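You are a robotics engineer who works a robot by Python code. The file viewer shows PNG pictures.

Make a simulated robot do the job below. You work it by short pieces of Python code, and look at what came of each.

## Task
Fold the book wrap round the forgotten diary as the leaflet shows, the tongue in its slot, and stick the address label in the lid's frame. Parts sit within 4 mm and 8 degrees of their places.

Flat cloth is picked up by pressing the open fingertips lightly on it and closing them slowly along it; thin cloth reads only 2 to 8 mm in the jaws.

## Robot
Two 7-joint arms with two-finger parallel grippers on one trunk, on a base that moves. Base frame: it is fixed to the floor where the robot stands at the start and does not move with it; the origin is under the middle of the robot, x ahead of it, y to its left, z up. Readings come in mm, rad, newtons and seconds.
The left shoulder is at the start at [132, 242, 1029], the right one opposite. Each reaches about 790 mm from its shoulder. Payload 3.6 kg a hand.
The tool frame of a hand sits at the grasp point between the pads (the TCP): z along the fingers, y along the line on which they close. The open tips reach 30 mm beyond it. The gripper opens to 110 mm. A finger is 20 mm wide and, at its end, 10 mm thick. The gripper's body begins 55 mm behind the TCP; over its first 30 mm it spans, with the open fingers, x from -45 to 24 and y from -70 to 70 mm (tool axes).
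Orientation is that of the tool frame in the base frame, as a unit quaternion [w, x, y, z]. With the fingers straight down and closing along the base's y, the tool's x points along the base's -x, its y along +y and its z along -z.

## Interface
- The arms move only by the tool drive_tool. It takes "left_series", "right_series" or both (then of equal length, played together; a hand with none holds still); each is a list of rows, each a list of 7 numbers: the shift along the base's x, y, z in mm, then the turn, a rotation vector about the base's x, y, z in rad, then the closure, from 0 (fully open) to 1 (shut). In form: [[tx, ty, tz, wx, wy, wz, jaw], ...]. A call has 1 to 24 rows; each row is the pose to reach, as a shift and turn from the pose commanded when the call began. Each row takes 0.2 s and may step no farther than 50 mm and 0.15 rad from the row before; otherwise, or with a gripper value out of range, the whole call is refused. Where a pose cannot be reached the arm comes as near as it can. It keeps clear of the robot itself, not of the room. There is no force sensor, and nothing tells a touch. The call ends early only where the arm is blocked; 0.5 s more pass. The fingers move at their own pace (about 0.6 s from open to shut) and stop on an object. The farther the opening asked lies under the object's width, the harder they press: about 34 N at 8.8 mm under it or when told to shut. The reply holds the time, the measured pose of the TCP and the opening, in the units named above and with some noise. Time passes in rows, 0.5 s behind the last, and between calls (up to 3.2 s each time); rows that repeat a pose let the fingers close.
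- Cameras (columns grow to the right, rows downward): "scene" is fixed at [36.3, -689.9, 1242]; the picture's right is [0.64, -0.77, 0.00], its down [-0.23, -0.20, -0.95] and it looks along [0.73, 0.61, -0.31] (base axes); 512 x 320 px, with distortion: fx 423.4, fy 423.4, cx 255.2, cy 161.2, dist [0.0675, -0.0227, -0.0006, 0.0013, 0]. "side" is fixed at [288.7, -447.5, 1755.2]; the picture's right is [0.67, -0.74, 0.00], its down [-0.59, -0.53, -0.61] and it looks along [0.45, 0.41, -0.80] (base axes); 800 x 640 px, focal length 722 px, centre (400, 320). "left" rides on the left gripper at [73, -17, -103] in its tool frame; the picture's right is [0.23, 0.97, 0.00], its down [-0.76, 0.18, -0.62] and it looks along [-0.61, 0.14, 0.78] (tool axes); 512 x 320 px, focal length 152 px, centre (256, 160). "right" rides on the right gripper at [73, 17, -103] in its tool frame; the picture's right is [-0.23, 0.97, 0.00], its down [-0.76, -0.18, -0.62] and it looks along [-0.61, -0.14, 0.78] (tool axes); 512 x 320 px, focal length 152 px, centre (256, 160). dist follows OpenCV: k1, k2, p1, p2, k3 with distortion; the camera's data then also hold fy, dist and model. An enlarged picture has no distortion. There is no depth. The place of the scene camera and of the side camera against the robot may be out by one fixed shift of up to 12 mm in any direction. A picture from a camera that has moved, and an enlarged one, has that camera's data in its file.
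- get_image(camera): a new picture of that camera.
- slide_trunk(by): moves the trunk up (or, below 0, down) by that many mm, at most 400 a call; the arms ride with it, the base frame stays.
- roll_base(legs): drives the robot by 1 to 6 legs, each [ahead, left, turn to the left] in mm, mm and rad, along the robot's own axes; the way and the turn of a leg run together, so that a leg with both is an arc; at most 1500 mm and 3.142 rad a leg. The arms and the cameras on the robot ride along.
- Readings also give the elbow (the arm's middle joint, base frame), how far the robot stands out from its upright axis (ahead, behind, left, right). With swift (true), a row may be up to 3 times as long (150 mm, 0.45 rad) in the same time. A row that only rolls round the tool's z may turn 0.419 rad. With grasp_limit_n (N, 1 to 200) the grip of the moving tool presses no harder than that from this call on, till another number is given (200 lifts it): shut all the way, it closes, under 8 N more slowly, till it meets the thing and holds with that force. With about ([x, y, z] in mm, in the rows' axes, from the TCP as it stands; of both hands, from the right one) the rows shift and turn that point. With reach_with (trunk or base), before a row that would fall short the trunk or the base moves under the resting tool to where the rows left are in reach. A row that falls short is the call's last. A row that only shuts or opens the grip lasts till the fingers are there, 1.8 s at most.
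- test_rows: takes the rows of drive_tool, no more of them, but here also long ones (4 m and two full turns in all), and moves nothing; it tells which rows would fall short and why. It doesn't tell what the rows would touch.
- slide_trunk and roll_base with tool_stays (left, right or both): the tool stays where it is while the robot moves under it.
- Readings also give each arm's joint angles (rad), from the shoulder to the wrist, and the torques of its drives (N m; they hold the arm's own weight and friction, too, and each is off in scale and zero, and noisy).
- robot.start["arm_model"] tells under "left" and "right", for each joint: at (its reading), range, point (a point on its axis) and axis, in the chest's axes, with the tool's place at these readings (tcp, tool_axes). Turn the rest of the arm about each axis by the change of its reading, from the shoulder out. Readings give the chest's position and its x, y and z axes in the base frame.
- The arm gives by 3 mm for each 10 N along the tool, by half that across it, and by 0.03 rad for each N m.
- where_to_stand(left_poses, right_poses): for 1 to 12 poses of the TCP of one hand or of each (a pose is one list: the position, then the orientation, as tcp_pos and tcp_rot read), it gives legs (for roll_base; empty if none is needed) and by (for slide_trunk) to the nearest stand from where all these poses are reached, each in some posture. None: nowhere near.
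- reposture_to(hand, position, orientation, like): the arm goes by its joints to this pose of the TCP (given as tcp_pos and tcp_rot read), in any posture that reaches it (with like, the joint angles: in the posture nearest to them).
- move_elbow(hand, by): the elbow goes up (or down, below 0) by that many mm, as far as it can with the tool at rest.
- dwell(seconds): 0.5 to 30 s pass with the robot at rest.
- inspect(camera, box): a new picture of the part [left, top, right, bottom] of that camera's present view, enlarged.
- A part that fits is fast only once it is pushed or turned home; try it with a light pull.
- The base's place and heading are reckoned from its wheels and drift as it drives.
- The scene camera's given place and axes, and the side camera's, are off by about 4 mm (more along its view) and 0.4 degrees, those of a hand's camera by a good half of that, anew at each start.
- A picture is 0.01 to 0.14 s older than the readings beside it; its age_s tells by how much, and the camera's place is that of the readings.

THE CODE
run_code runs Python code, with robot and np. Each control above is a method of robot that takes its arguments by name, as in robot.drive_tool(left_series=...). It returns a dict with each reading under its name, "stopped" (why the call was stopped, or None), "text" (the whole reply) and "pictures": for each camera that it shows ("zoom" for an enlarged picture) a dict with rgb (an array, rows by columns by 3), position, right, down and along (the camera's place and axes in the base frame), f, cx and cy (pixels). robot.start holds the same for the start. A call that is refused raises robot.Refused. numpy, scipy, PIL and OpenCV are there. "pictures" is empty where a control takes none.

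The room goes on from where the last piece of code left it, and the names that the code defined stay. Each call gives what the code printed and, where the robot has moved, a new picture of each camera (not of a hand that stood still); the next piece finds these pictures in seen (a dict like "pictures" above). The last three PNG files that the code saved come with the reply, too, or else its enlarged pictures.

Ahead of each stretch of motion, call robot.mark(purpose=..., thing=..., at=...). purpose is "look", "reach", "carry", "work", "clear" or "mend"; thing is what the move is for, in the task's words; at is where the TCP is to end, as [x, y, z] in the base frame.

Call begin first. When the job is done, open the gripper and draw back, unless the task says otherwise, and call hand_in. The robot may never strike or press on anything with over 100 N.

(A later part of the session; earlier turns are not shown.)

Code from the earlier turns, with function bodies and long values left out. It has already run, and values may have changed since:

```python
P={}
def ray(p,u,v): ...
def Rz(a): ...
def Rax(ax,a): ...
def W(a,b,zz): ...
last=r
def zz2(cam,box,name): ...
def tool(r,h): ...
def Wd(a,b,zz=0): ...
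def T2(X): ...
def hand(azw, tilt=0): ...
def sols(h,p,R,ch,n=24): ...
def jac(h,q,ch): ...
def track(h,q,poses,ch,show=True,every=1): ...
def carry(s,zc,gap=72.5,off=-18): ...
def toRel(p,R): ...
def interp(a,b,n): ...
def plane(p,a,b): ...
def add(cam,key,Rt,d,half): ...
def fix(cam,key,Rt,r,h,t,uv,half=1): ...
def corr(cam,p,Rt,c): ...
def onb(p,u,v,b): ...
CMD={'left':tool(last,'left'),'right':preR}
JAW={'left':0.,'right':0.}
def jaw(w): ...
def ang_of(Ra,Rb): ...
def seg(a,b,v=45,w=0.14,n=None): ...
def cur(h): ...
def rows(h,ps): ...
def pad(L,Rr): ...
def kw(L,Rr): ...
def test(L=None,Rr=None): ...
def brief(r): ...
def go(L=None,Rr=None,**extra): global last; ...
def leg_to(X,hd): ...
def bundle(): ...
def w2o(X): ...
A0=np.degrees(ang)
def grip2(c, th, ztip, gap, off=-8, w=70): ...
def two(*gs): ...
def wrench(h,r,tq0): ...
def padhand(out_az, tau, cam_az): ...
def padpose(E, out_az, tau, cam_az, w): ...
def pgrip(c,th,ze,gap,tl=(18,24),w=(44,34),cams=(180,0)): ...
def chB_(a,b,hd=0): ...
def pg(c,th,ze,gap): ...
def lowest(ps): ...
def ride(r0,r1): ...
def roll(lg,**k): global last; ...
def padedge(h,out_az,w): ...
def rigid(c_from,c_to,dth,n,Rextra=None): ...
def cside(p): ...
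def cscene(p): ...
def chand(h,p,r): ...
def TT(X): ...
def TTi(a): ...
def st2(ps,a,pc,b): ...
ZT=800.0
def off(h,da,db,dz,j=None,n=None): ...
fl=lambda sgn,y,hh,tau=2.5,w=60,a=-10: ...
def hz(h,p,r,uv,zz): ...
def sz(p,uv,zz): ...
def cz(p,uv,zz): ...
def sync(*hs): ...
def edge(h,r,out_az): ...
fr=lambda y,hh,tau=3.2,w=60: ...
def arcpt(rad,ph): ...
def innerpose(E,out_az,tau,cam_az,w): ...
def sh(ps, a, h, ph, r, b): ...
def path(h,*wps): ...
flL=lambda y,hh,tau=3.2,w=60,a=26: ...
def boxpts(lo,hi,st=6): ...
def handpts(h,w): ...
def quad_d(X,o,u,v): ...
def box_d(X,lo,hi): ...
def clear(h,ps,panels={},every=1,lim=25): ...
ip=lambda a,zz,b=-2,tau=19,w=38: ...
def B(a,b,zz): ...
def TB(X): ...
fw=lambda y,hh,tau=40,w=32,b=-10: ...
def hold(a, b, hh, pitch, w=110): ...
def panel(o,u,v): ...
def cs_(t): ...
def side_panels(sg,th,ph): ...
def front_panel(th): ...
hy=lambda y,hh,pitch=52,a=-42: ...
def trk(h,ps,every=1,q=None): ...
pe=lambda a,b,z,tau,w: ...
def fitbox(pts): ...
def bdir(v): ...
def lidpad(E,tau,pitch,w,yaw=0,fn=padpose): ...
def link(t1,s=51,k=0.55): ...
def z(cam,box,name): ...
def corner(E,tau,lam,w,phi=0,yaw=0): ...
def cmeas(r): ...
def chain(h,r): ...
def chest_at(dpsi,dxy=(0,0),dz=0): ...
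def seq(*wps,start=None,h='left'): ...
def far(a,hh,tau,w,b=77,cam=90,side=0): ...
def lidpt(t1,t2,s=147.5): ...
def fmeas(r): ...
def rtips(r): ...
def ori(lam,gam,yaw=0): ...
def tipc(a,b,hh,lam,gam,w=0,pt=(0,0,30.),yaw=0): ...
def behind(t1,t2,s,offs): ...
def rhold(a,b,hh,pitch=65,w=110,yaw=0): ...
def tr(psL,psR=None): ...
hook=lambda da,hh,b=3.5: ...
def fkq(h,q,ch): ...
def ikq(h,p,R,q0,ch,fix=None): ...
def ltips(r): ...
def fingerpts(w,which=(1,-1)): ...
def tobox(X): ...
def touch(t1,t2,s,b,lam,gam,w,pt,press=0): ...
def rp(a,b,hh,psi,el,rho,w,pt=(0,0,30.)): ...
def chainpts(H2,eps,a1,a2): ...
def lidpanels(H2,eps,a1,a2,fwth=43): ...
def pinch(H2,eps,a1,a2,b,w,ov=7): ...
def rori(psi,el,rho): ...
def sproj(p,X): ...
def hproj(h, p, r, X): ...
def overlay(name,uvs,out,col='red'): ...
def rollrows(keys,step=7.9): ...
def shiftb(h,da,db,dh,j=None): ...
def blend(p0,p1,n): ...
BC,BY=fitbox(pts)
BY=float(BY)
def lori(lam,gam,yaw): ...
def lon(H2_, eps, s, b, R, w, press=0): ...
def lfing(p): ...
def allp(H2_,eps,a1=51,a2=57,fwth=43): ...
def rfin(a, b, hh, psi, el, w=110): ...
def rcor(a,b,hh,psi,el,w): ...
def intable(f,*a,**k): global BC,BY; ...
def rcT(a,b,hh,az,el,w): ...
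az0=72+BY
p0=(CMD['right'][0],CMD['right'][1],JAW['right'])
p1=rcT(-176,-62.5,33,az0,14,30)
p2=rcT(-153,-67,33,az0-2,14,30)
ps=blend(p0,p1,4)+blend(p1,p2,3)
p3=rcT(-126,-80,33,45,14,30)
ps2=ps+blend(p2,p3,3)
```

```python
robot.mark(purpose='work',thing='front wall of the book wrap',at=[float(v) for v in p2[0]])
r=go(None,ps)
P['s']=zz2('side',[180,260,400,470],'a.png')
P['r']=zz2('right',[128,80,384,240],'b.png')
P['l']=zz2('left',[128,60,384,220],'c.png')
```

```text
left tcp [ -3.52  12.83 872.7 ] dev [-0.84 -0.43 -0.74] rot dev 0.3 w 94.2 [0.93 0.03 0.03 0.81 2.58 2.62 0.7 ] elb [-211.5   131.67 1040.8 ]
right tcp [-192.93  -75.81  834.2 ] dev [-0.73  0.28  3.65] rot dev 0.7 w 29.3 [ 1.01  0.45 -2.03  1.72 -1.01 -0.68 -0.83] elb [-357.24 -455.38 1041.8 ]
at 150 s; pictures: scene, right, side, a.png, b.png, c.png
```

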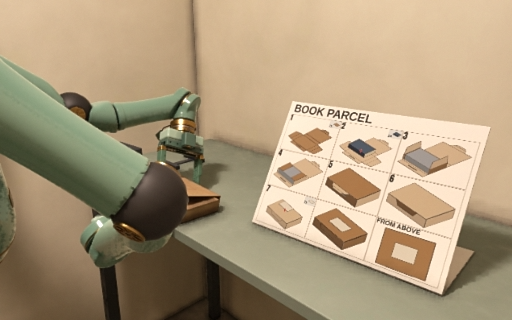

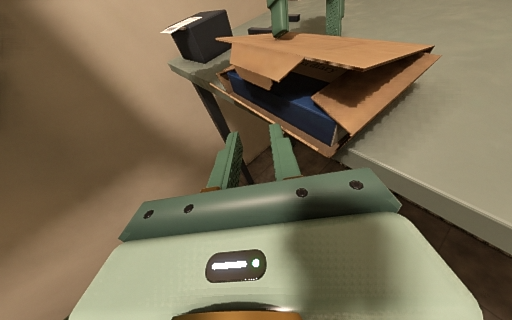

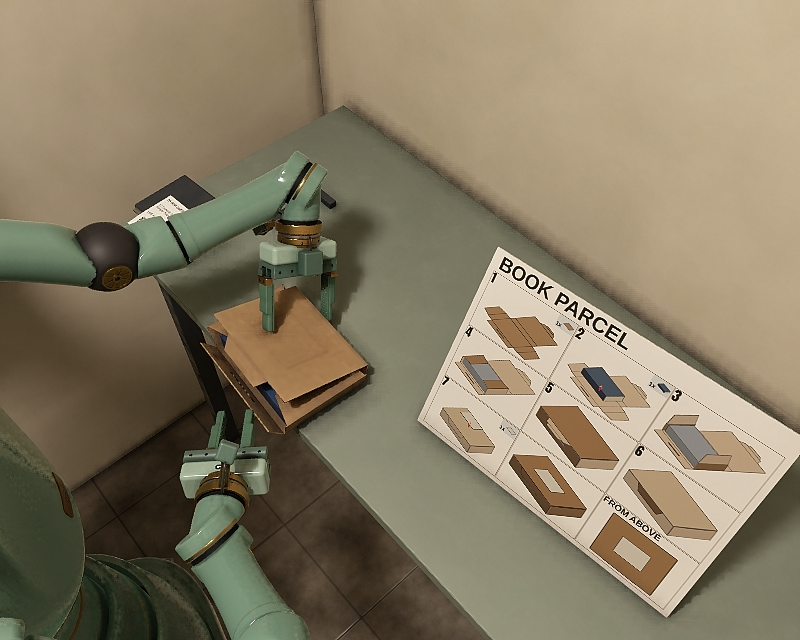

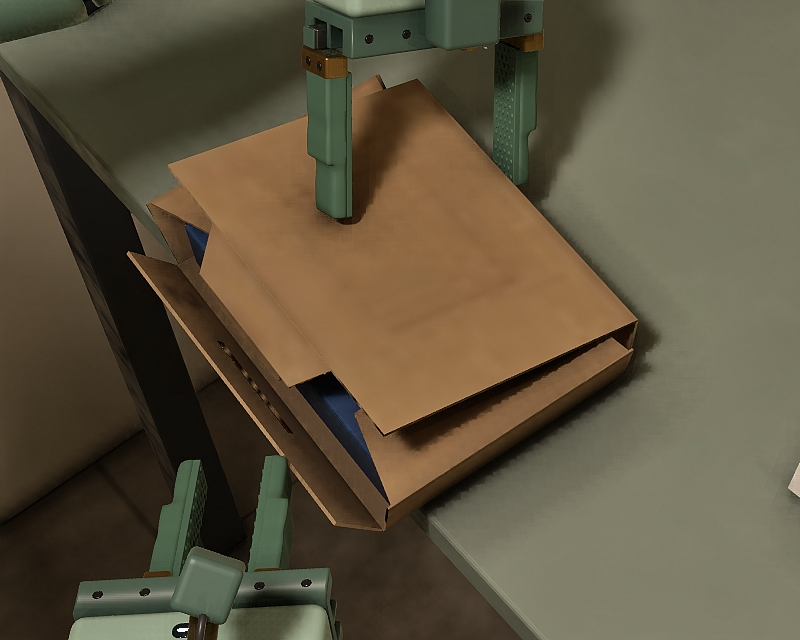

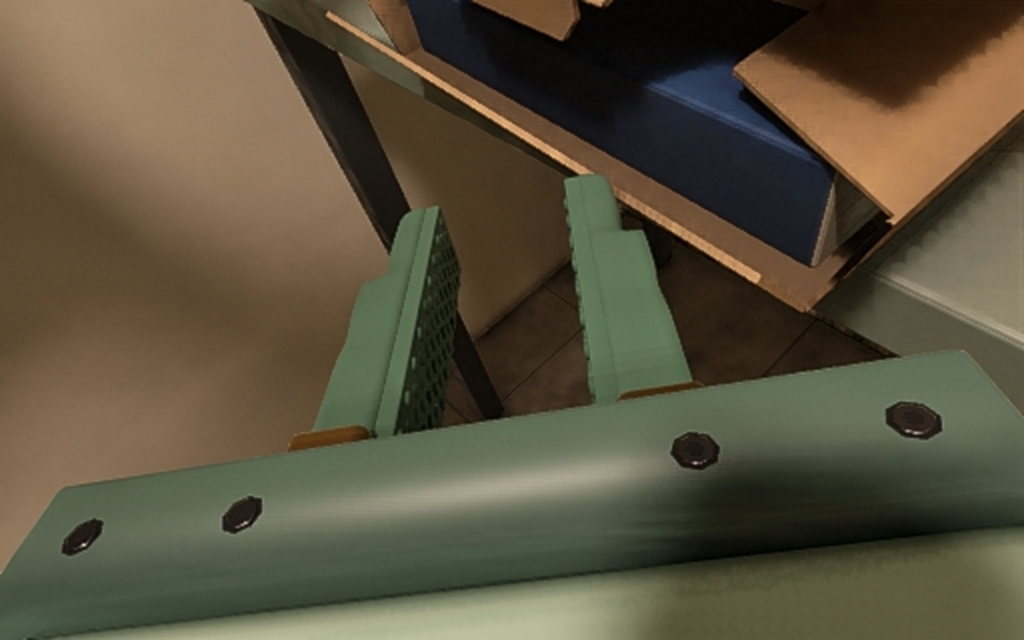

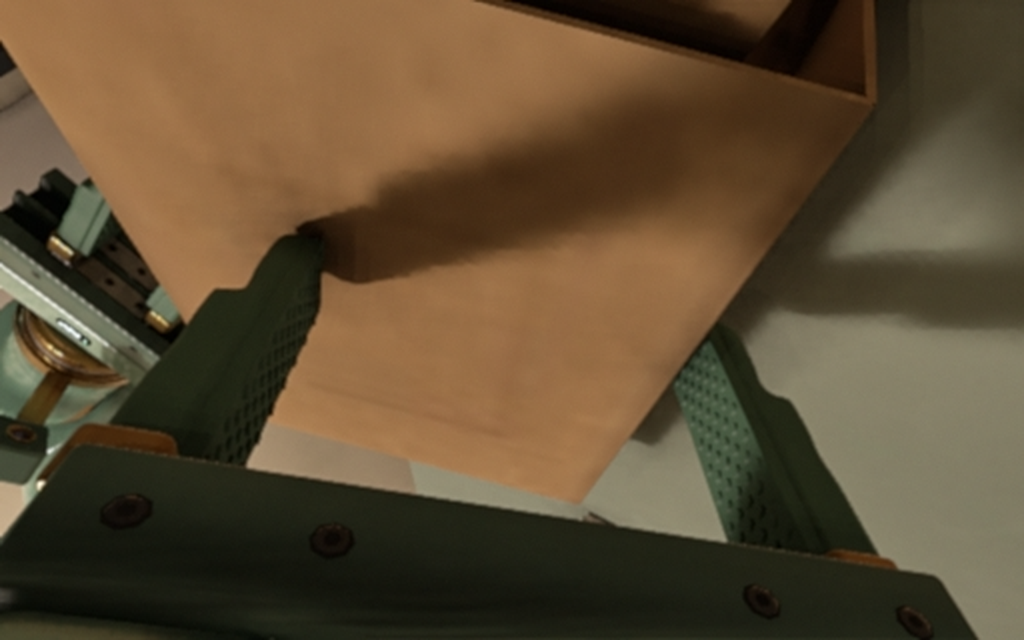

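```python
print(last['text'][-600:])
s=P['s']
fr=sz(s,(386,530),801); print('FR base',fr)
print('FL base',sz(s,(177,264),801))
print('BR base',sz(s,(630,368),801))
for hh in (830,835,838,840): print(hh,'wall top R',sz(s,(334,525),hh),'L',sz(s,(127,252),hh))
for hh in (838,840): print(hh,'H2 R',sz(s,(637,320),hh),'L',sz(s,(417,79),hh))
print(sh(s,(334,525),'right',P['r'],last,(760,278)) if False else '')
```

```text
tcp_pos: [513.1, 60.0, 834.2]
right_tcp_rot: [-0.234, 0.727, 0.309, 0.567]
right_grip_width: 29.3
right_joint angles: [1.014, 0.447, -2.03, 1.721, -1.012, -0.679, -0.826]
right_joint torques: [9.65, -0.52, 6.14, 0.16, 0.07, -0.63, 0.17]
right_elbow: [312.3, -301.6, 1041.8]
right joints allow a turn about the tool's z of: [6.283, -2.618]
trunk travel left (down, up): [-349.0, 414.0]
robot x, y, heading: [151.3, 124.0, -0.3]
stands out: [656.0, 307.0, 320.0, 425.0]
chest position: [186.2, 109.3, 1235.2]
chest axes: [[0.9487, -0.2974, -0.1074], [0.2991, 0.9542, 0.0002], [0.1024, -0.0323, 0.9942]]
FR base [-132.52 -113.7   801.  ]
FL base [-119.49   86.81  801.  ]
BR base [  15.36 -122.72  801.  ]
830 wall top R [-155.76 -110.11  830.  ] L [-141.41   89.31  830.  ]
835 wall top R [-156.83 -112.78  835.  ] L [-142.56   85.55  835.  ]
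838 wall top R [-157.47 -114.39  838.  ] L [-143.25   83.3   838.  ]
840 wall top R [-157.9  -115.46  840.  ] L [-143.71   81.8   840.  ]
838 H2 R [  21.98 -122.35  838.  ] L [ 35.82  75.89 838.  ]
840 H2 R [  21.16 -123.4   840.  ] L [ 34.97  74.41 840.  ]

at 150 s; pictures: none, as the robot has not moved
```

```python
BC,BY=fitbox([(sz(s,(386,530),801),(-72.5,-100)),(sz(s,(177,264),801),(-72.5,100)),(sz(s,(630,368),801),(73.5,-100))])
print(BC,BY)
print('wall',TB(sz(s,(334,525),833)),TB(sz(s,(127,252),833)))
print('H2',TB(sz(s,(637,320),839)),TB(sz(s,(417,79),839)))
for hh in (870,875,880): print('lid front',TB(sz(s,(384,435),hh)),TB(sz(s,(168,165),hh)))
print('R tips',rtips(last))
print('L',lfing((*tool(last,'left'),jaw(94))))
p0=(CMD['right'][0],CMD['right'][1],JAW['right'])
for el in (20,25,30,35):
    w1=rfin(-101,-58,29,27,(14+el)/2,60); w2=rfin(-98,-60,25,0,el,110); w3=rfin(-74,-60,33,0,el,110)
    ps=seq(w1,w2,w3,start=p0)
    print(el,len(ps),tr(None,ps))
```

```text
res [[1.0, 0.3], [0.2, -0.6], [-1.2, 0.4]]
[-53.06 -18.05] -3.5010791628264286
wall [-97.43 -99.79 833.  ] [-95.29  99.48 833.  ]
H2 [  80.89 -100.07  839.  ] [ 82.59  98.43 839.  ]
lid front [-60.81 -94.81 870.  ] [-59.12 105.97 870.  ]
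lid front [-61.95 -97.69 875.  ] [-60.28 101.95 875.  ]
lid front [ -63.1  -100.57  880.  ] [-61.44  97.93 880.  ]
R tips [[-105.93  -48.87  836.61]
 [ -97.77  -54.65  836.71]
 [-129.86  -31.96  836.31]
 [-138.02  -26.19  836.21]]
L [[-8.1, 35.2, 62.2], [78.0, 25.8, 25.6], [79.6, 7.7, 34.0], [87.1, 24.8, 21.7]]
20 9 every row is in reach
25 9 every row is in reach
30 9 every row is in reach
35 9 every row is in reach
at 150 s; pictures: scene, side
```

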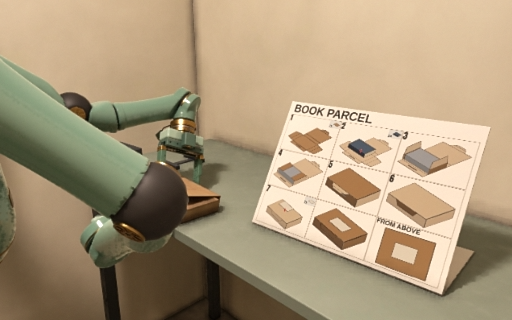

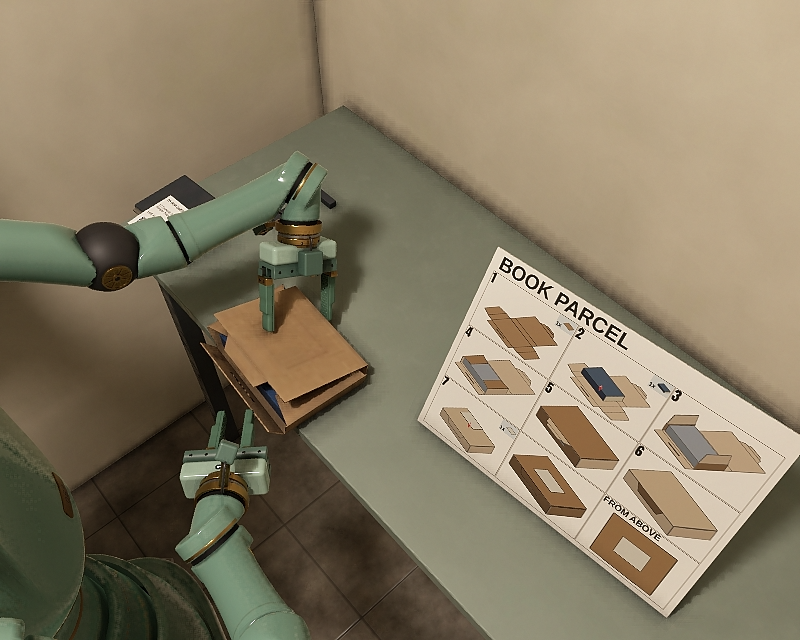

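```python
el=22
w1=rfin(-105,-58,28,27,18,66); w2=rfin(-99,-60,23,0,el,110)
ps=seq(w1,w2,start=p0)
for a_,h_ in((-91,28),(-83,31),(-76,32),(-70,32)): ps.append(rfin(a_,-60,h_,0,el,110))
print(len(ps),tr(None,ps))
trk('right',ps,2)
robot.mark(purpose='work',thing='front wall of the book wrap',at=[float(v) for v in ps[-1][0]])
r=go(None,ps)
P['s']=zz2('side',[180,260,400,470],'a.png')
P['r']=zz2('right',[128,20,384,180],'b.png')
P['c']=zz2('scene',[130,130,290,240],'c.png')
print(rtips(last))
```

```text
12 every row is in reach
r 0 err 0.0 [ 0.95  0.42 -1.99  1.74 -0.82 -0.8  -0.95] elb [-366.33 -443.14 1027.08] wr [-326.42 -197.62  879.  ]
r 2 err 0.0 [ 0.8   0.34 -1.89  1.76 -0.54 -1.1  -1.11] elb [-387.67 -413.47  993.05] wr [-358.74 -146.86  884.03]
r 4 err 0.0 [ 0.64  0.21 -1.75  1.69 -0.41 -1.36 -1.14] elb [-411.98 -367.22  961.98] wr [-372.04  -89.97  888.9 ]
r 6 err 0.0 [ 0.51  0.04 -1.61  1.54 -0.35 -1.56 -1.12] elb [-431.73 -306.97  944.58] wr [-366.05  -29.65  893.78]
r 8 err 0.0 [ 0.47 -0.07 -1.54  1.43 -0.34 -1.63 -1.1 ] elb [-434.69 -273.63  944.41] wr [-351.29    0.19  901.14]
r 10 err 0.0 [ 0.5  -0.07 -1.53  1.42 -0.32 -1.61 -1.12] elb [-425.44 -272.72  948.48] wr [-336.31   -0.73  905.14]
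r 11 err 0.0 [ 0.51 -0.08 -1.52  1.4  -0.31 -1.6  -1.12] elb [-421.8  -272.02  950.21] wr [-330.33   -1.1   905.14]
left tcp [ -1.54  13.12 873.8 ] dev [ 1.14 -0.14  0.36] rot dev 0.3 w 94.4 [0.93 0.03 0.03 0.81 2.58 2.61 0.71] elb [-211.5   131.67 1040.8 ]
right tcp [-155.53  -10.82  835.3 ] dev [-1.1   1.03  1.33] rot dev 0.7 w 110.1 [ 0.51 -0.08 -1.51  1.41 -0.31 -1.6  -1.14] elb [-422.8  -273.74  949.9 ]
[[-71.09 -54.04 833.33]
 [-71.07 -64.04 833.38]
 [-71.28  56.06 832.72]
 [-71.3   66.06 832.67]]
at 152 s; pictures: scene, right, side, a.png, b.png, c.png
```

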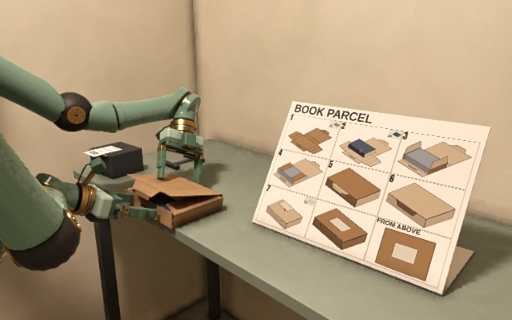

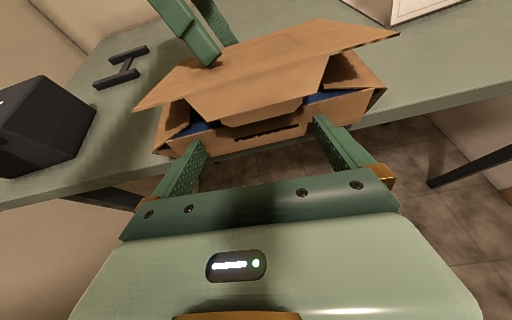

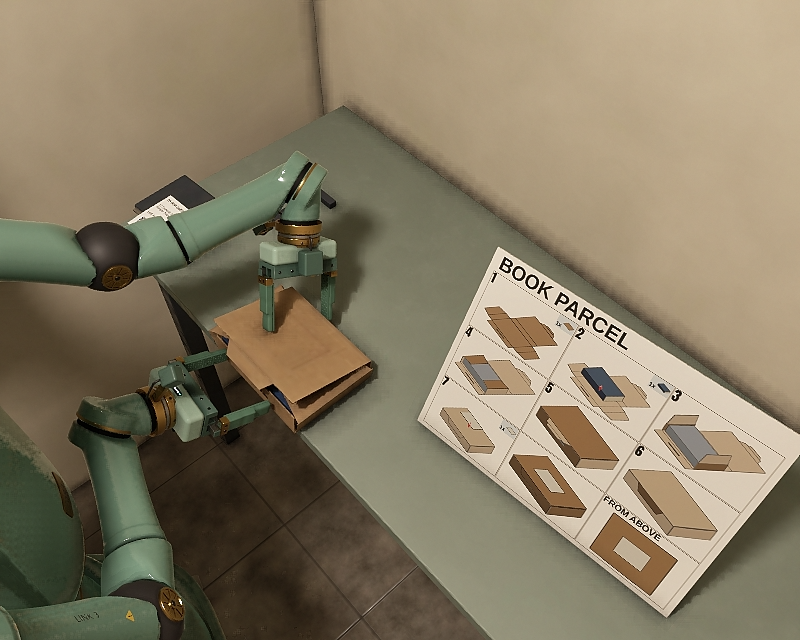

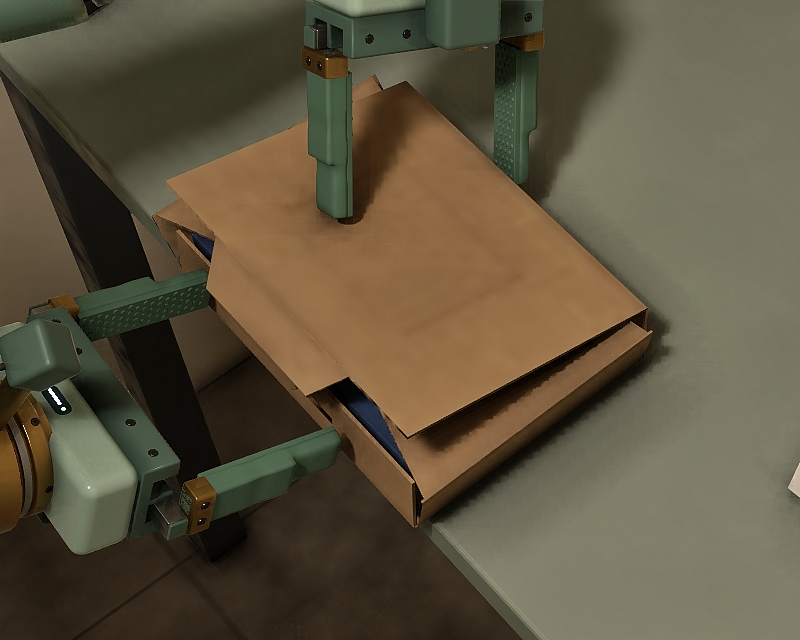

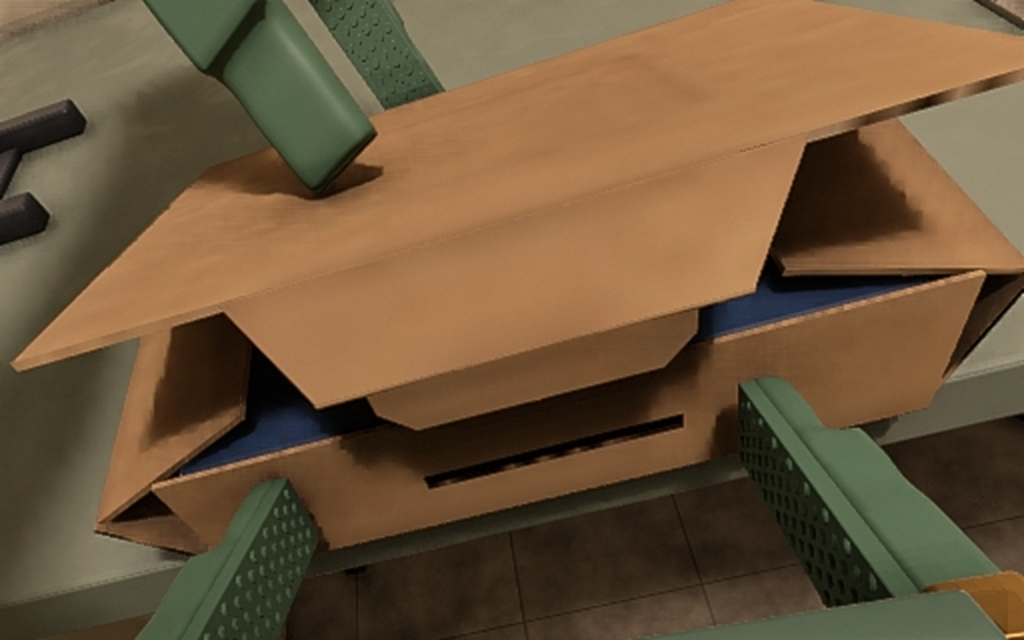

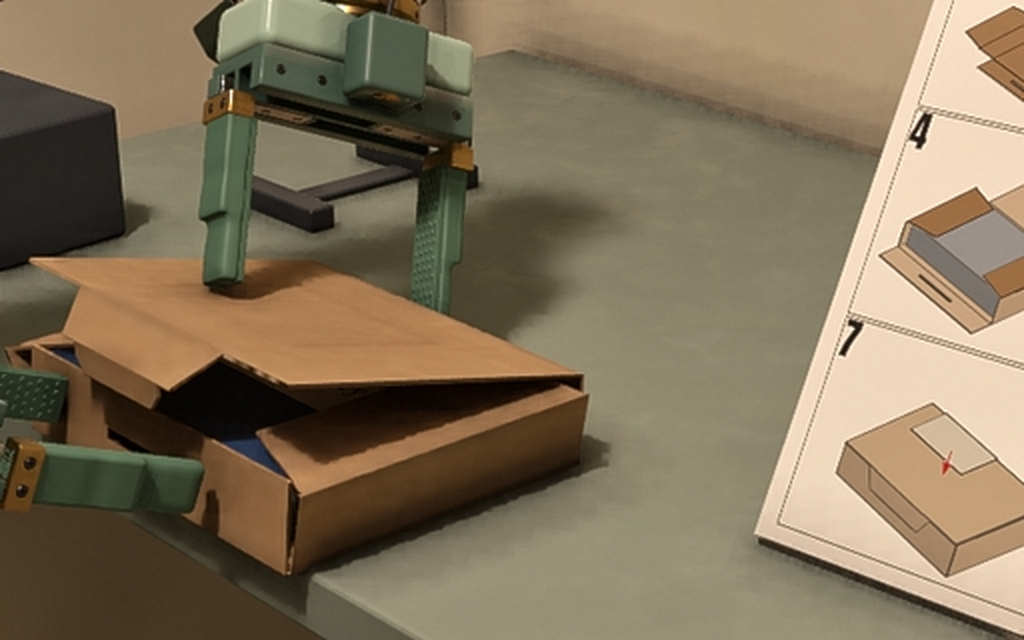

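```python
s=P['s'];c=P['c'];rr=P['r']
pts={'FRbase':((416,528),(290,575)),'fwR':((414,482),(291,480)),'fwL':((177,231),(32,346)),'H2R':((647,309),(583,375)),'lidR':((408,437),(286,385)),'lidL':((166,181),(29,258)),'rwF':((421,503),(299,495)),'rwB':((652,333),(589,394)),'lwF':((153,217),(6,348)),'flapR':((345,377),(221,355)),'kneeR':((307,396),(172,391))}
XX={}
for k,(u,v) in pts.items():
    X,e=st2(s,u,c,v); XX[k]=X; print(k,X,TB(X),e)
print('BRbase',TB(cz(c,(581,462),800.5)))
print('H2L',TB(sz(s,(406,81),841)),'H2R',TB(sz(s,(647,309),841)))
print('lwB',TB(sz(s,(374,74),835)))
hp={'fwR':((414,482),(985,272)),'fwL':((177,231),(152,487)),'lidL':((166,181),(13,367)),'flapR':((345,377),(805,141)),'kneeR':((307,396),(756,291)),'kneeL':((207,287),(316,408)),'flapL':((217,235),(221,312)),'lwF':((153,217),(96,530))}
for k,(u,v) in hp.items():
    X,e=sh(s,u,'right',rr,last,v); print('h',k,TB(X),e)
print('L',lfing((*tool(last,'left'),jaw(94))))
```

```text
FRbase [-120.8  -123.11  801.44] [ -61.2  -109.    801.44] 0.5
fwR [-116.38 -122.23  839.84] [ -56.84 -107.85  839.84] 0.1
fwL [-117.1    77.57  837.83] [-69.76  91.54 837.83] 0.1
H2R [  28.96 -122.18  840.65] [ 88.22 -98.92 840.65] 0.1
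lidR [-114.63 -121.66  878.42] [ -55.13 -107.17  878.42] 0.5
lidL [-114.41   77.17  878.18] [-67.06  91.3  878.18] 0.2
rwF [-120.2  -132.76  838.37] [ -60.01 -118.59  838.37] 0.3
rwB [  23.03 -132.81  836.98] [  82.96 -109.9   836.98] 0.2
lwF [-119.6    97.9   831.76] [-73.5  111.68 831.76] 0.0
flapR [-115.81  -76.32  877.84] [-59.07 -61.99 877.84] 0.6
kneeR [-131.54  -64.28  863.68] [-75.51 -50.93 863.68] 0.6
BRbase [ 86.99 -97.52 800.5 ]
H2L [ 76.43  99.42 841.  ] H2R [ 88.   -99.05 841.  ]
lwB [ 67.85 119.04 835.  ]
h fwR [ -57.41 -106.93  836.55] 1.4
h fwL [-68.97  95.48 834.01] 0.9
h lidL [-66.38  95.73 874.11] 1.2
h flapR [-59.4  -60.77 875.71] 0.5
h kneeR [-76.1  -49.79 861.11] 0.9
h kneeL [-79.67  37.12 858.42] 0.2
h flapL [-62.84  51.35 872.49] 0.5
h lwF [-72.81 117.3  826.38] 1.3
L [[-6.1, 35.6, 63.2], [80.0, 26.1, 26.8], [81.6, 8.0, 35.1], [89.2, 25.1, 22.9]]
at 152 s; pictures: none, as the robot has not moved
```

```python
BC=np.array([-46.3,-22.3]); BY=0.2
print('R tips',rtips(last)); 
pL,RL=CMD['left']; 
print('L cmd',lfing((pL,RL,JAW['left'])),'meas',lfing((*tool(last,'left'),jaw(94))))
def Lpose(da,dh,rot,db=0):
    # turn about the inner pad corner, then shift (box axes)
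    piv=W(*B(*Lpiv[:2],ZT+Lpiv[2])); Rr_=Rax(bdir((0,1,0)),rot)
    return (piv+Rr_@(pL-piv)+bdir((da,db,dh)),Rr_@RL,JAW['left'])
Lpiv=lfing((pL,RL,JAW['left']))[0]
for a_ in ((-2.5,-10,-2),(-4.4,-21.3,-4.5)):
    print(a_,lfing(Lpose(*a_)))
pR0=(CMD['right'][0],CMD['right'][1],JAW['right'])
print('R cmd tips',[TB(T2(pR0[0]+pR0[1]@np.array([10,y,30.]))) for y in (60,-60)])
pR1=rfin(-73.2,-61.5,32,0,22,110)
psR=blend(pR0,pR1,3); psL=blend((pL,RL,JAW['left']),Lpose(-2.5,-10,-2),3)
print(tr(psL,psR))
```

```text
R tips [[-81.17 -45.07 833.33]
 [-81.8  -55.05 833.38]
 [-74.26  64.81 832.72]
 [-73.63  74.79 832.67]]
L cmd [[-11.7, 40.4, 63.0], [73.5, 25.1, 26.3], [73.9, 7.0, 34.8], [82.5, 23.5, 22.4]] meas [[-10.5, 40.2, 63.2], [74.8, 25.2, 26.8], [75.2, 7.0, 35.1], [83.9, 23.6, 22.9]]
(-2.5, -10, -2) [[-14.2, 40.4, 53.0], [72.2, 25.1, 19.3], [72.3, 7.0, 27.8], [81.4, 23.5, 15.7]]
(-4.4, -21.3, -4.5) [[-16.1, 40.4, 41.7], [71.7, 25.1, 11.8], [71.4, 7.0, 20.3], [81.0, 23.5, 8.7]]
R cmd tips [array([-80.47, -51.09, 832.  ]), array([-72.73,  68.66, 832.  ])]
every row is in reach
at 152 s; pictures: scene, side
```

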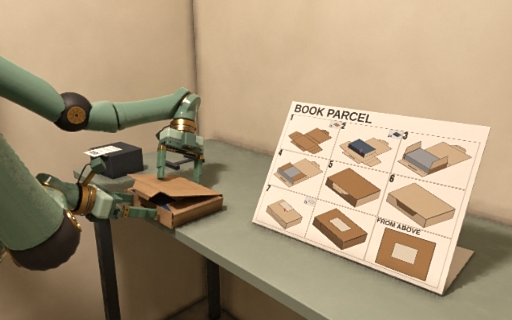

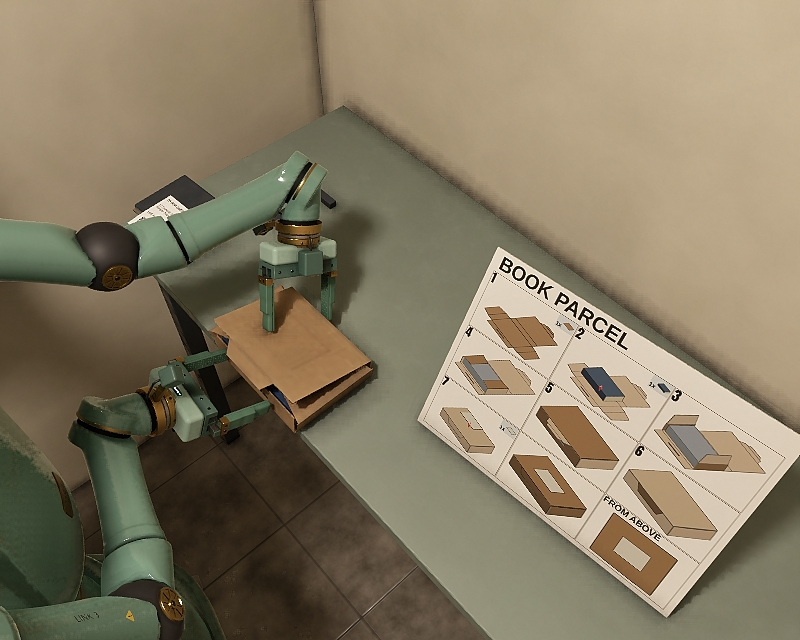

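```python
pR1=rfin(-73.2,-60.3,32,0,22,110)
L1=Lpose(-2.3,-11,-3)
print(lfing(L1),lfing(Lpose(-3.5,-21.3,-6)))
psR=blend(pR0,pR1,2)+[pR1]; psL=blend((pL,RL,JAW['left']),L1,3)
robot.mark(purpose='work',thing='lid of the book wrap',at=[float(v) for v in L1[0]])
r=go(psL,psR)
P['s']=zz2('side',[180,260,400,470],'a.png')
P['r']=zz2('right',[128,20,384,180],'b.png')
P['c']=zz2('scene',[120,160,240,240],'c.png')
print(rtips(last)); print(lfing((*tool(last,'left'),jaw(94))))
```

```text
[[-14.0, 40.4, 52.0], [73.0, 25.1, 19.8], [72.9, 7.0, 28.3], [82.2, 23.5, 16.4]] [[-15.2, 40.4, 41.7], [73.3, 25.1, 14.1], [72.9, 7.0, 22.6], [82.8, 23.5, 11.2]]
left tcp [ -4.86  13.2  869.4 ] dev [ 0.74 -0.05  4.07] rot dev 0.4 w 94.4 [0.87 0.02 0.05 0.9  2.57 2.59 0.71] elb [-220.85  133.76 1027.9 ]
right tcp [-151.56  -21.58  834.7 ] dev [-0.5   1.39  0.73] rot dev 0.8 w 110.1 [ 0.55 -0.01 -1.55  1.48 -0.28 -1.55 -1.16] elb [-413.86 -296.07  953.7 ]
[[-73.81 -54.02 832.34]
 [-73.83 -64.02 832.35]
 [-73.63  56.08 832.27]
 [-73.62  66.08 832.26]]
[[-13.3, 39.9, 56.2], [73.7, 25.2, 23.8], [73.8, 7.1, 32.3], [82.9, 23.7, 20.4]]
at 153 s; pictures: scene, right, left, side, a.png, b.png, c.png
```

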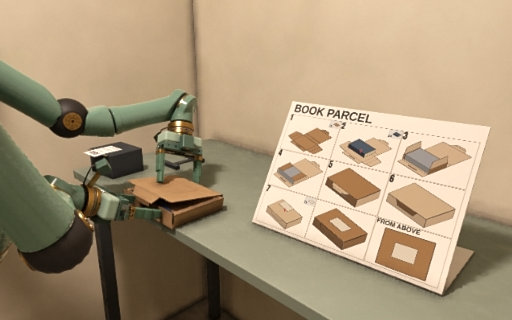

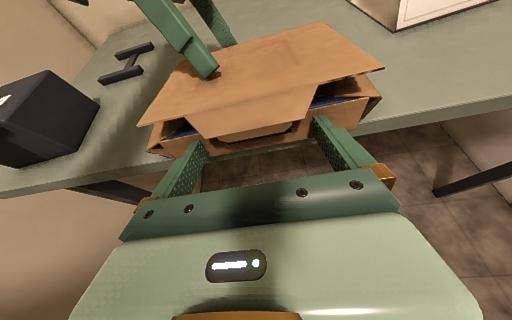

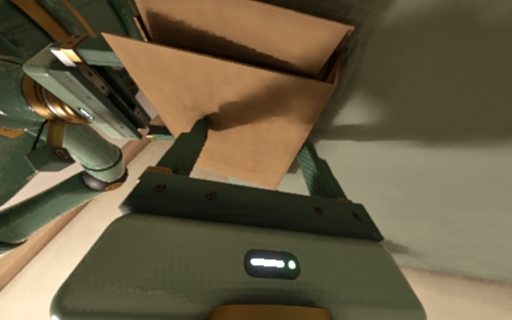

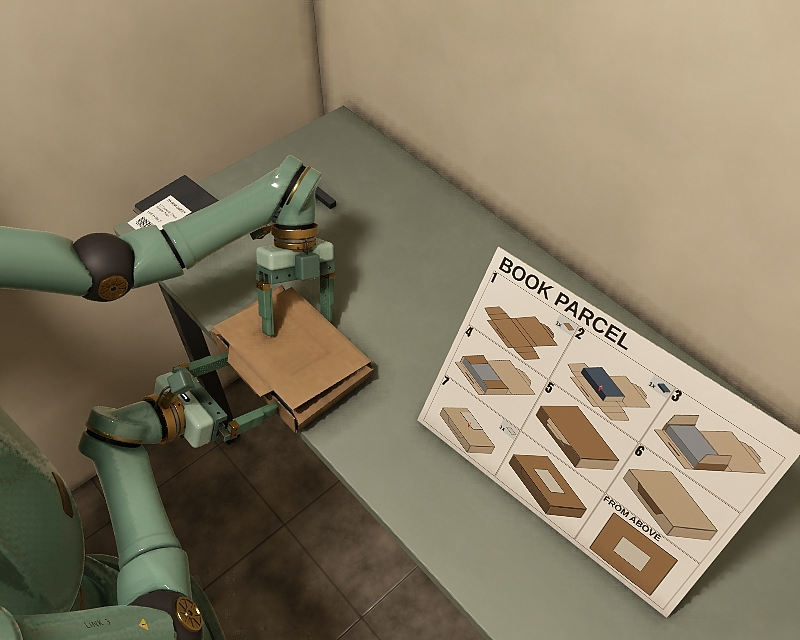

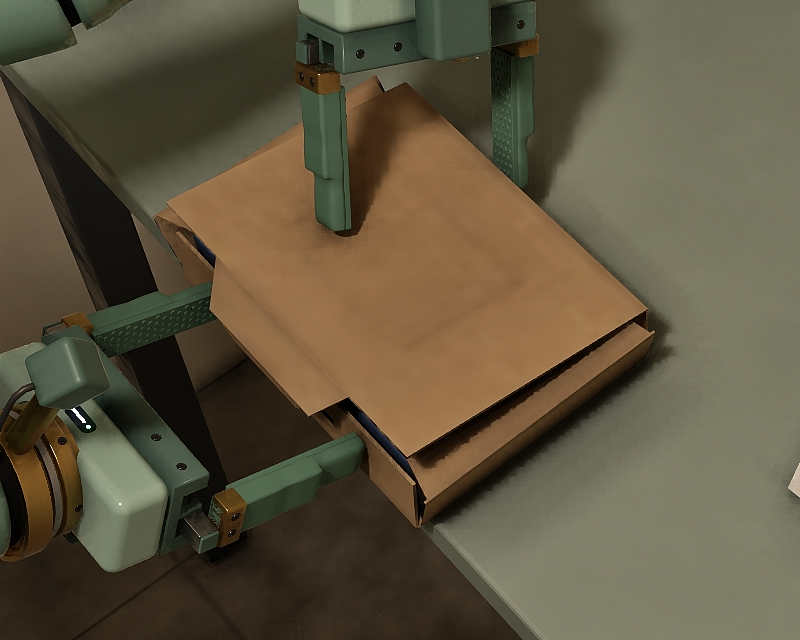

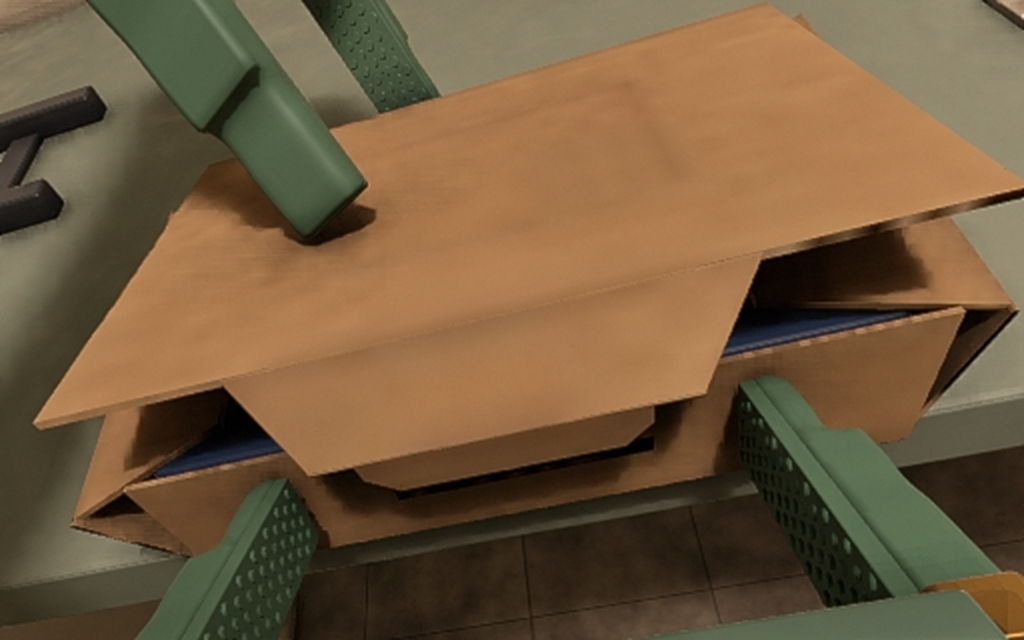

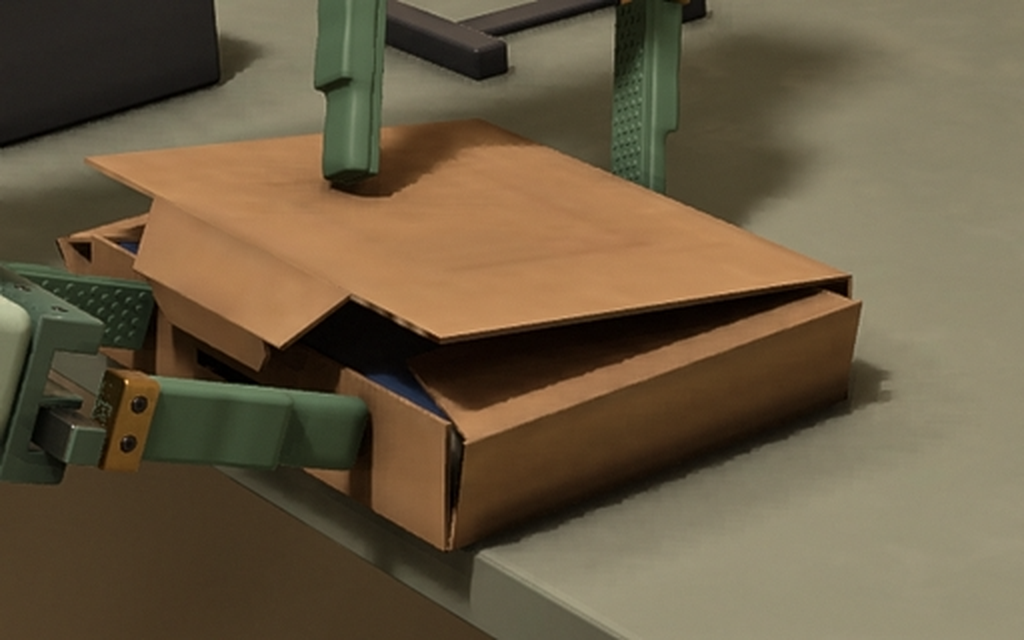

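```python
s=P['s'];c=P['c'];rr=P['r']
def ha(h,pic,rd,uv,a):
    cam=chand(h,pic,rd); o,d=ray(cam,uv[0]/2,uv[1]/2)
    o_=tobox(np.array([o]))[0]; d_=tobox(np.array([o+d]))[0]-o_
    return np.round(o_+d_*(a-o_[0])/d_[0],1)
for k,uv in {'finL':(288,480),'finR':(740,383),'slotL':(399,499),'slotRt':(654,437),'slotRb':(654,450),'fwL':(125,492),'fwR':(963,309)}.items():
    print(k,ha('right',rr,last,uv,-73.7))
pts={'FRbase':((416,528),(447,550)),'fwR':((414,483),(447,423)),'H2R':((648,309),(851,276)),'lidR':((408,457),(441,338)),'lidL':((167,204),(85,158)),'rwF':((424,503),(464,441)),'lwF':((154,218),(55,240)),'flapR':((349,398),(349,295)),'kneeR':((310,416),(280,348))}
for k,(u,v) in pts.items():
    X,e=st2(s,u,c,v); print(k,TB(X),e)
print(last['left_joint torques'])
```

```text
finL [-73.7  60.1  29.7]
finR [-73.7 -53.4  30.3]
slotL [-73.7  36.5  12.5]
slotRt [-73.7 -33.6  17. ]
slotRb [-73.7 -33.6  11.7]
fwL [-73.7 100.4  38. ]
fwR [-73.7 -97.9  38.5]
FRbase [ -74.88 -100.67  801.64] 0.5
fwR [-70.62 -99.52 838.88] 0.0
H2R [  75.34 -100.28  840.37] 0.0
lidR [ -71.19 -100.49  865.04] 0.1
lidL [-71.81  97.   865.35] 0.0
rwF [ -73.22 -110.99  838.12] 0.3
lwF [-73.07 120.16 831.28] 0.4
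flapR [-72.34 -56.18 864.88] 0.2
kneeR [-87.79 -42.41 849.  ] 0.2
[13.83, -1.03, -1.07, 1.8, -0.05, 0.2, -0.04]
at 153 s; pictures: none, as the robot has not moved
```

```python
L2=Lpose(-4.5,-28,-7.5)
print(lfing(L2))
pR2=rfin(-73.2,-62,32,0,22,110)
psL=blend(L1,L2,4); psR=[pR2]*4
print(tr(psL,psR))
robot.mark(purpose='work',thing='lid of the book wrap',at=[float(v) for v in L2[0]])
r=go(psL,psR)
P['s']=zz2('side',[180,260,400,470],'a.png')
P['r']=zz2('right',[128,40,384,200],'b.png')
P['c']=zz2('scene',[120,160,240,240],'c.png')
print(rtips(last)); print(lfing((*tool(last,'left'),jaw(94)))); print(last['left_joint torques'])
```

```text
[[-16.2, 40.4, 35.0], [73.0, 25.1, 9.8], [72.3, 7.0, 18.2], [82.5, 23.5, 7.1]]
every row is in reach
left tcp [ -7.21  14.57 862.7 ] dev [ 1.81  1.33 10.11] rot dev 1.4 w 94.1 [0.83 0.01 0.07 0.97 2.57 2.55 0.72] elb [-231.78  129.47 1018.2 ]
right tcp [-152.82  -24.02  835.3 ] dev [-1.77  0.65  1.33] rot dev 0.6 w 110.1 [ 0.55 -0.01 -1.54  1.48 -0.28 -1.55 -1.16] elb [-415.96 -295.18  951.5 ]
[[-75.14 -56.49 833.12]
 [-75.17 -66.49 833.14]
 [-74.84  53.61 832.87]
 [-74.81  63.61 832.85]]
[[-14.8, 41.4, 46.4], [73.9, 26.5, 19.1], [73.4, 8.4, 27.6], [83.3, 24.9, 16.2]]
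[5.8, -1.04, -2.26, 0.09, -1.06, -1.38, -0.48]
at 154 s; pictures: scene, left, side, a.png, b.png, c.png
```

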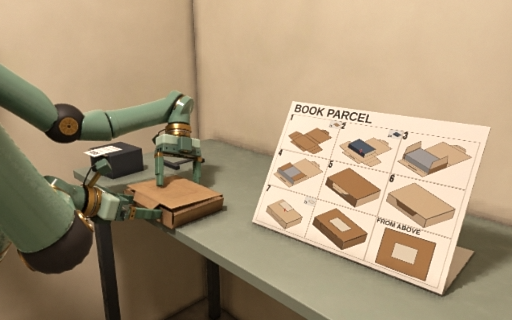

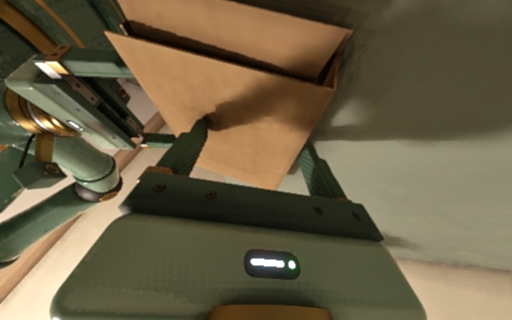

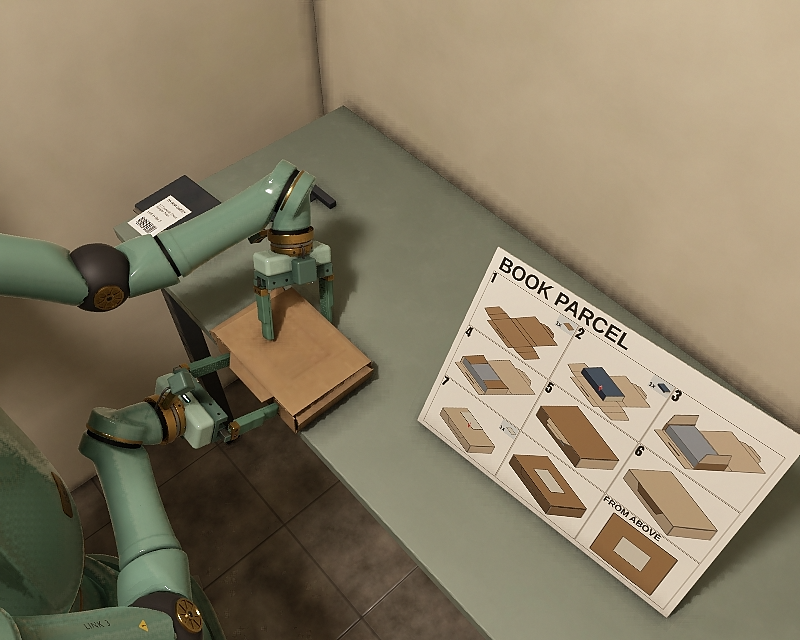

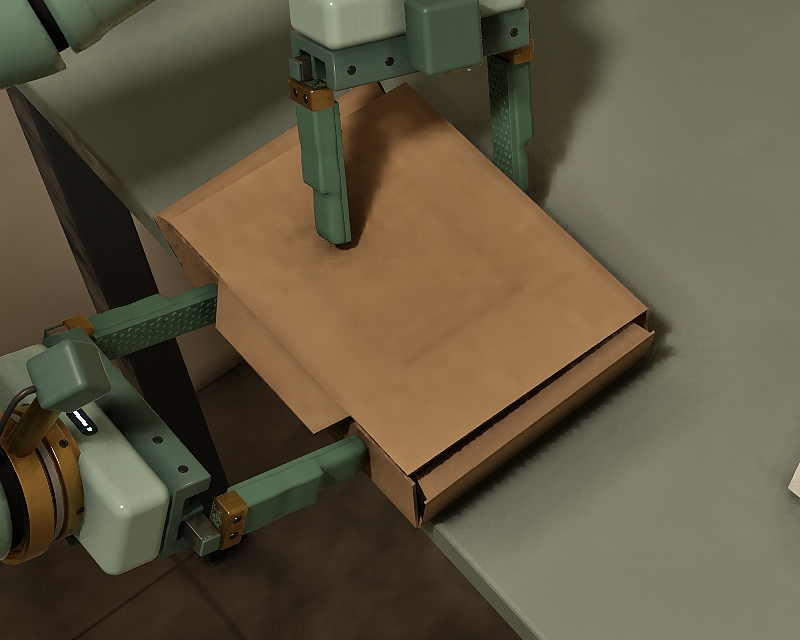

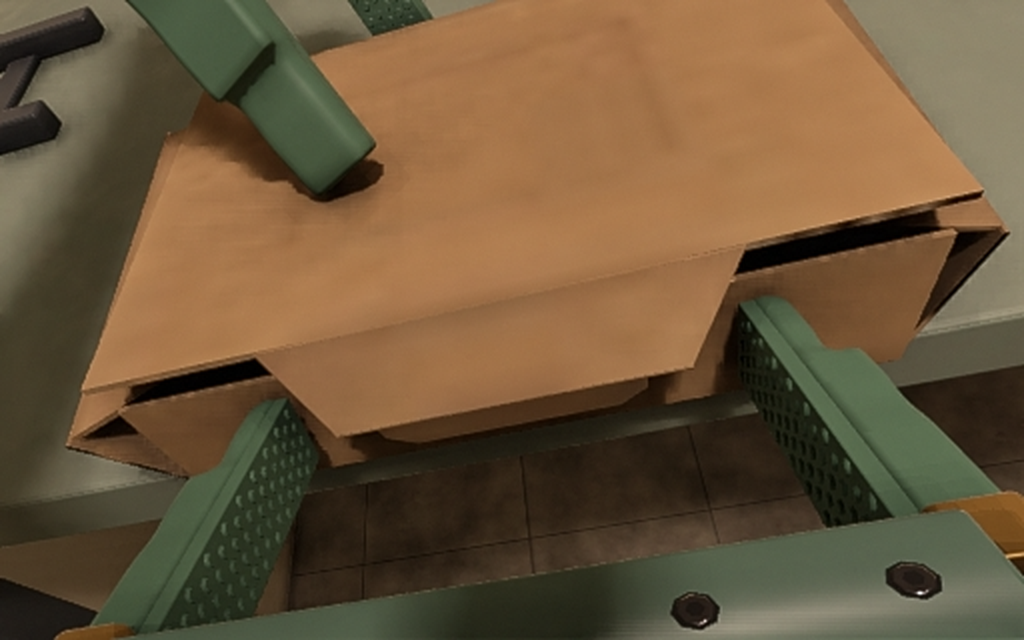

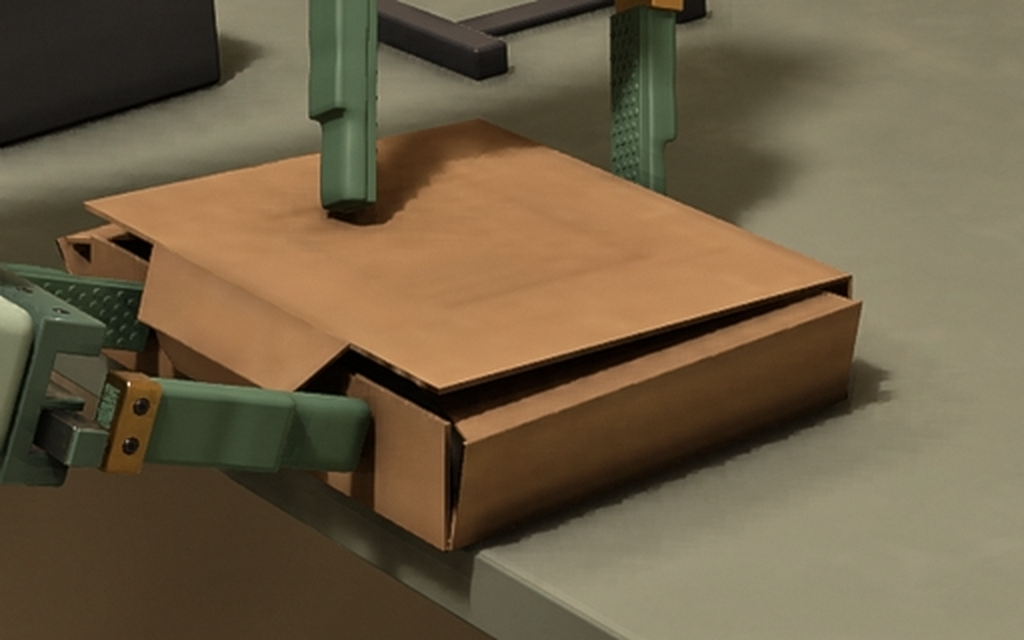

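```python
P['l']=zz2('left',[90,0,370,175],'a.png')
P['l2']=zz2('left',[290,20,370,110],'b.png')
P['r2']=zz2('right',[135,115,215,165],'c.png')
s=P['s'];c=P['c']
pts={'FRbase':((416,528),(449,550)),'fwR':((414,483),(447,423)),'H2R':((648,309),(851,276)),'lidR':((409,475),(440,389)),'lidL':((168,223),(84,203)),'rwF':((424,503),(464,441)),'lwF':((154,218),(55,240)),'flapR':((351,416),(348,346))}
for k,(u,v) in pts.items():
    X,e=st2(s,u,c,v); print(k,TB(X),e)
```

```text
FRbase [ -74.66 -100.82  801.61] 0.8
fwR [-70.62 -99.52 838.88] 0.0
H2R [  75.34 -100.28  840.37] 0.0
lidR [ -72.71 -100.51  850.19] 0.0
lidL [-73.88  97.58 850.59] 0.4
rwF [ -73.22 -110.99  838.12] 0.3
lwF [-73.07 120.16 831.28] 0.4
flapR [-73.57 -55.71 849.36] 0.3
at 154 s; pictures: a.png, b.png, c.png
```

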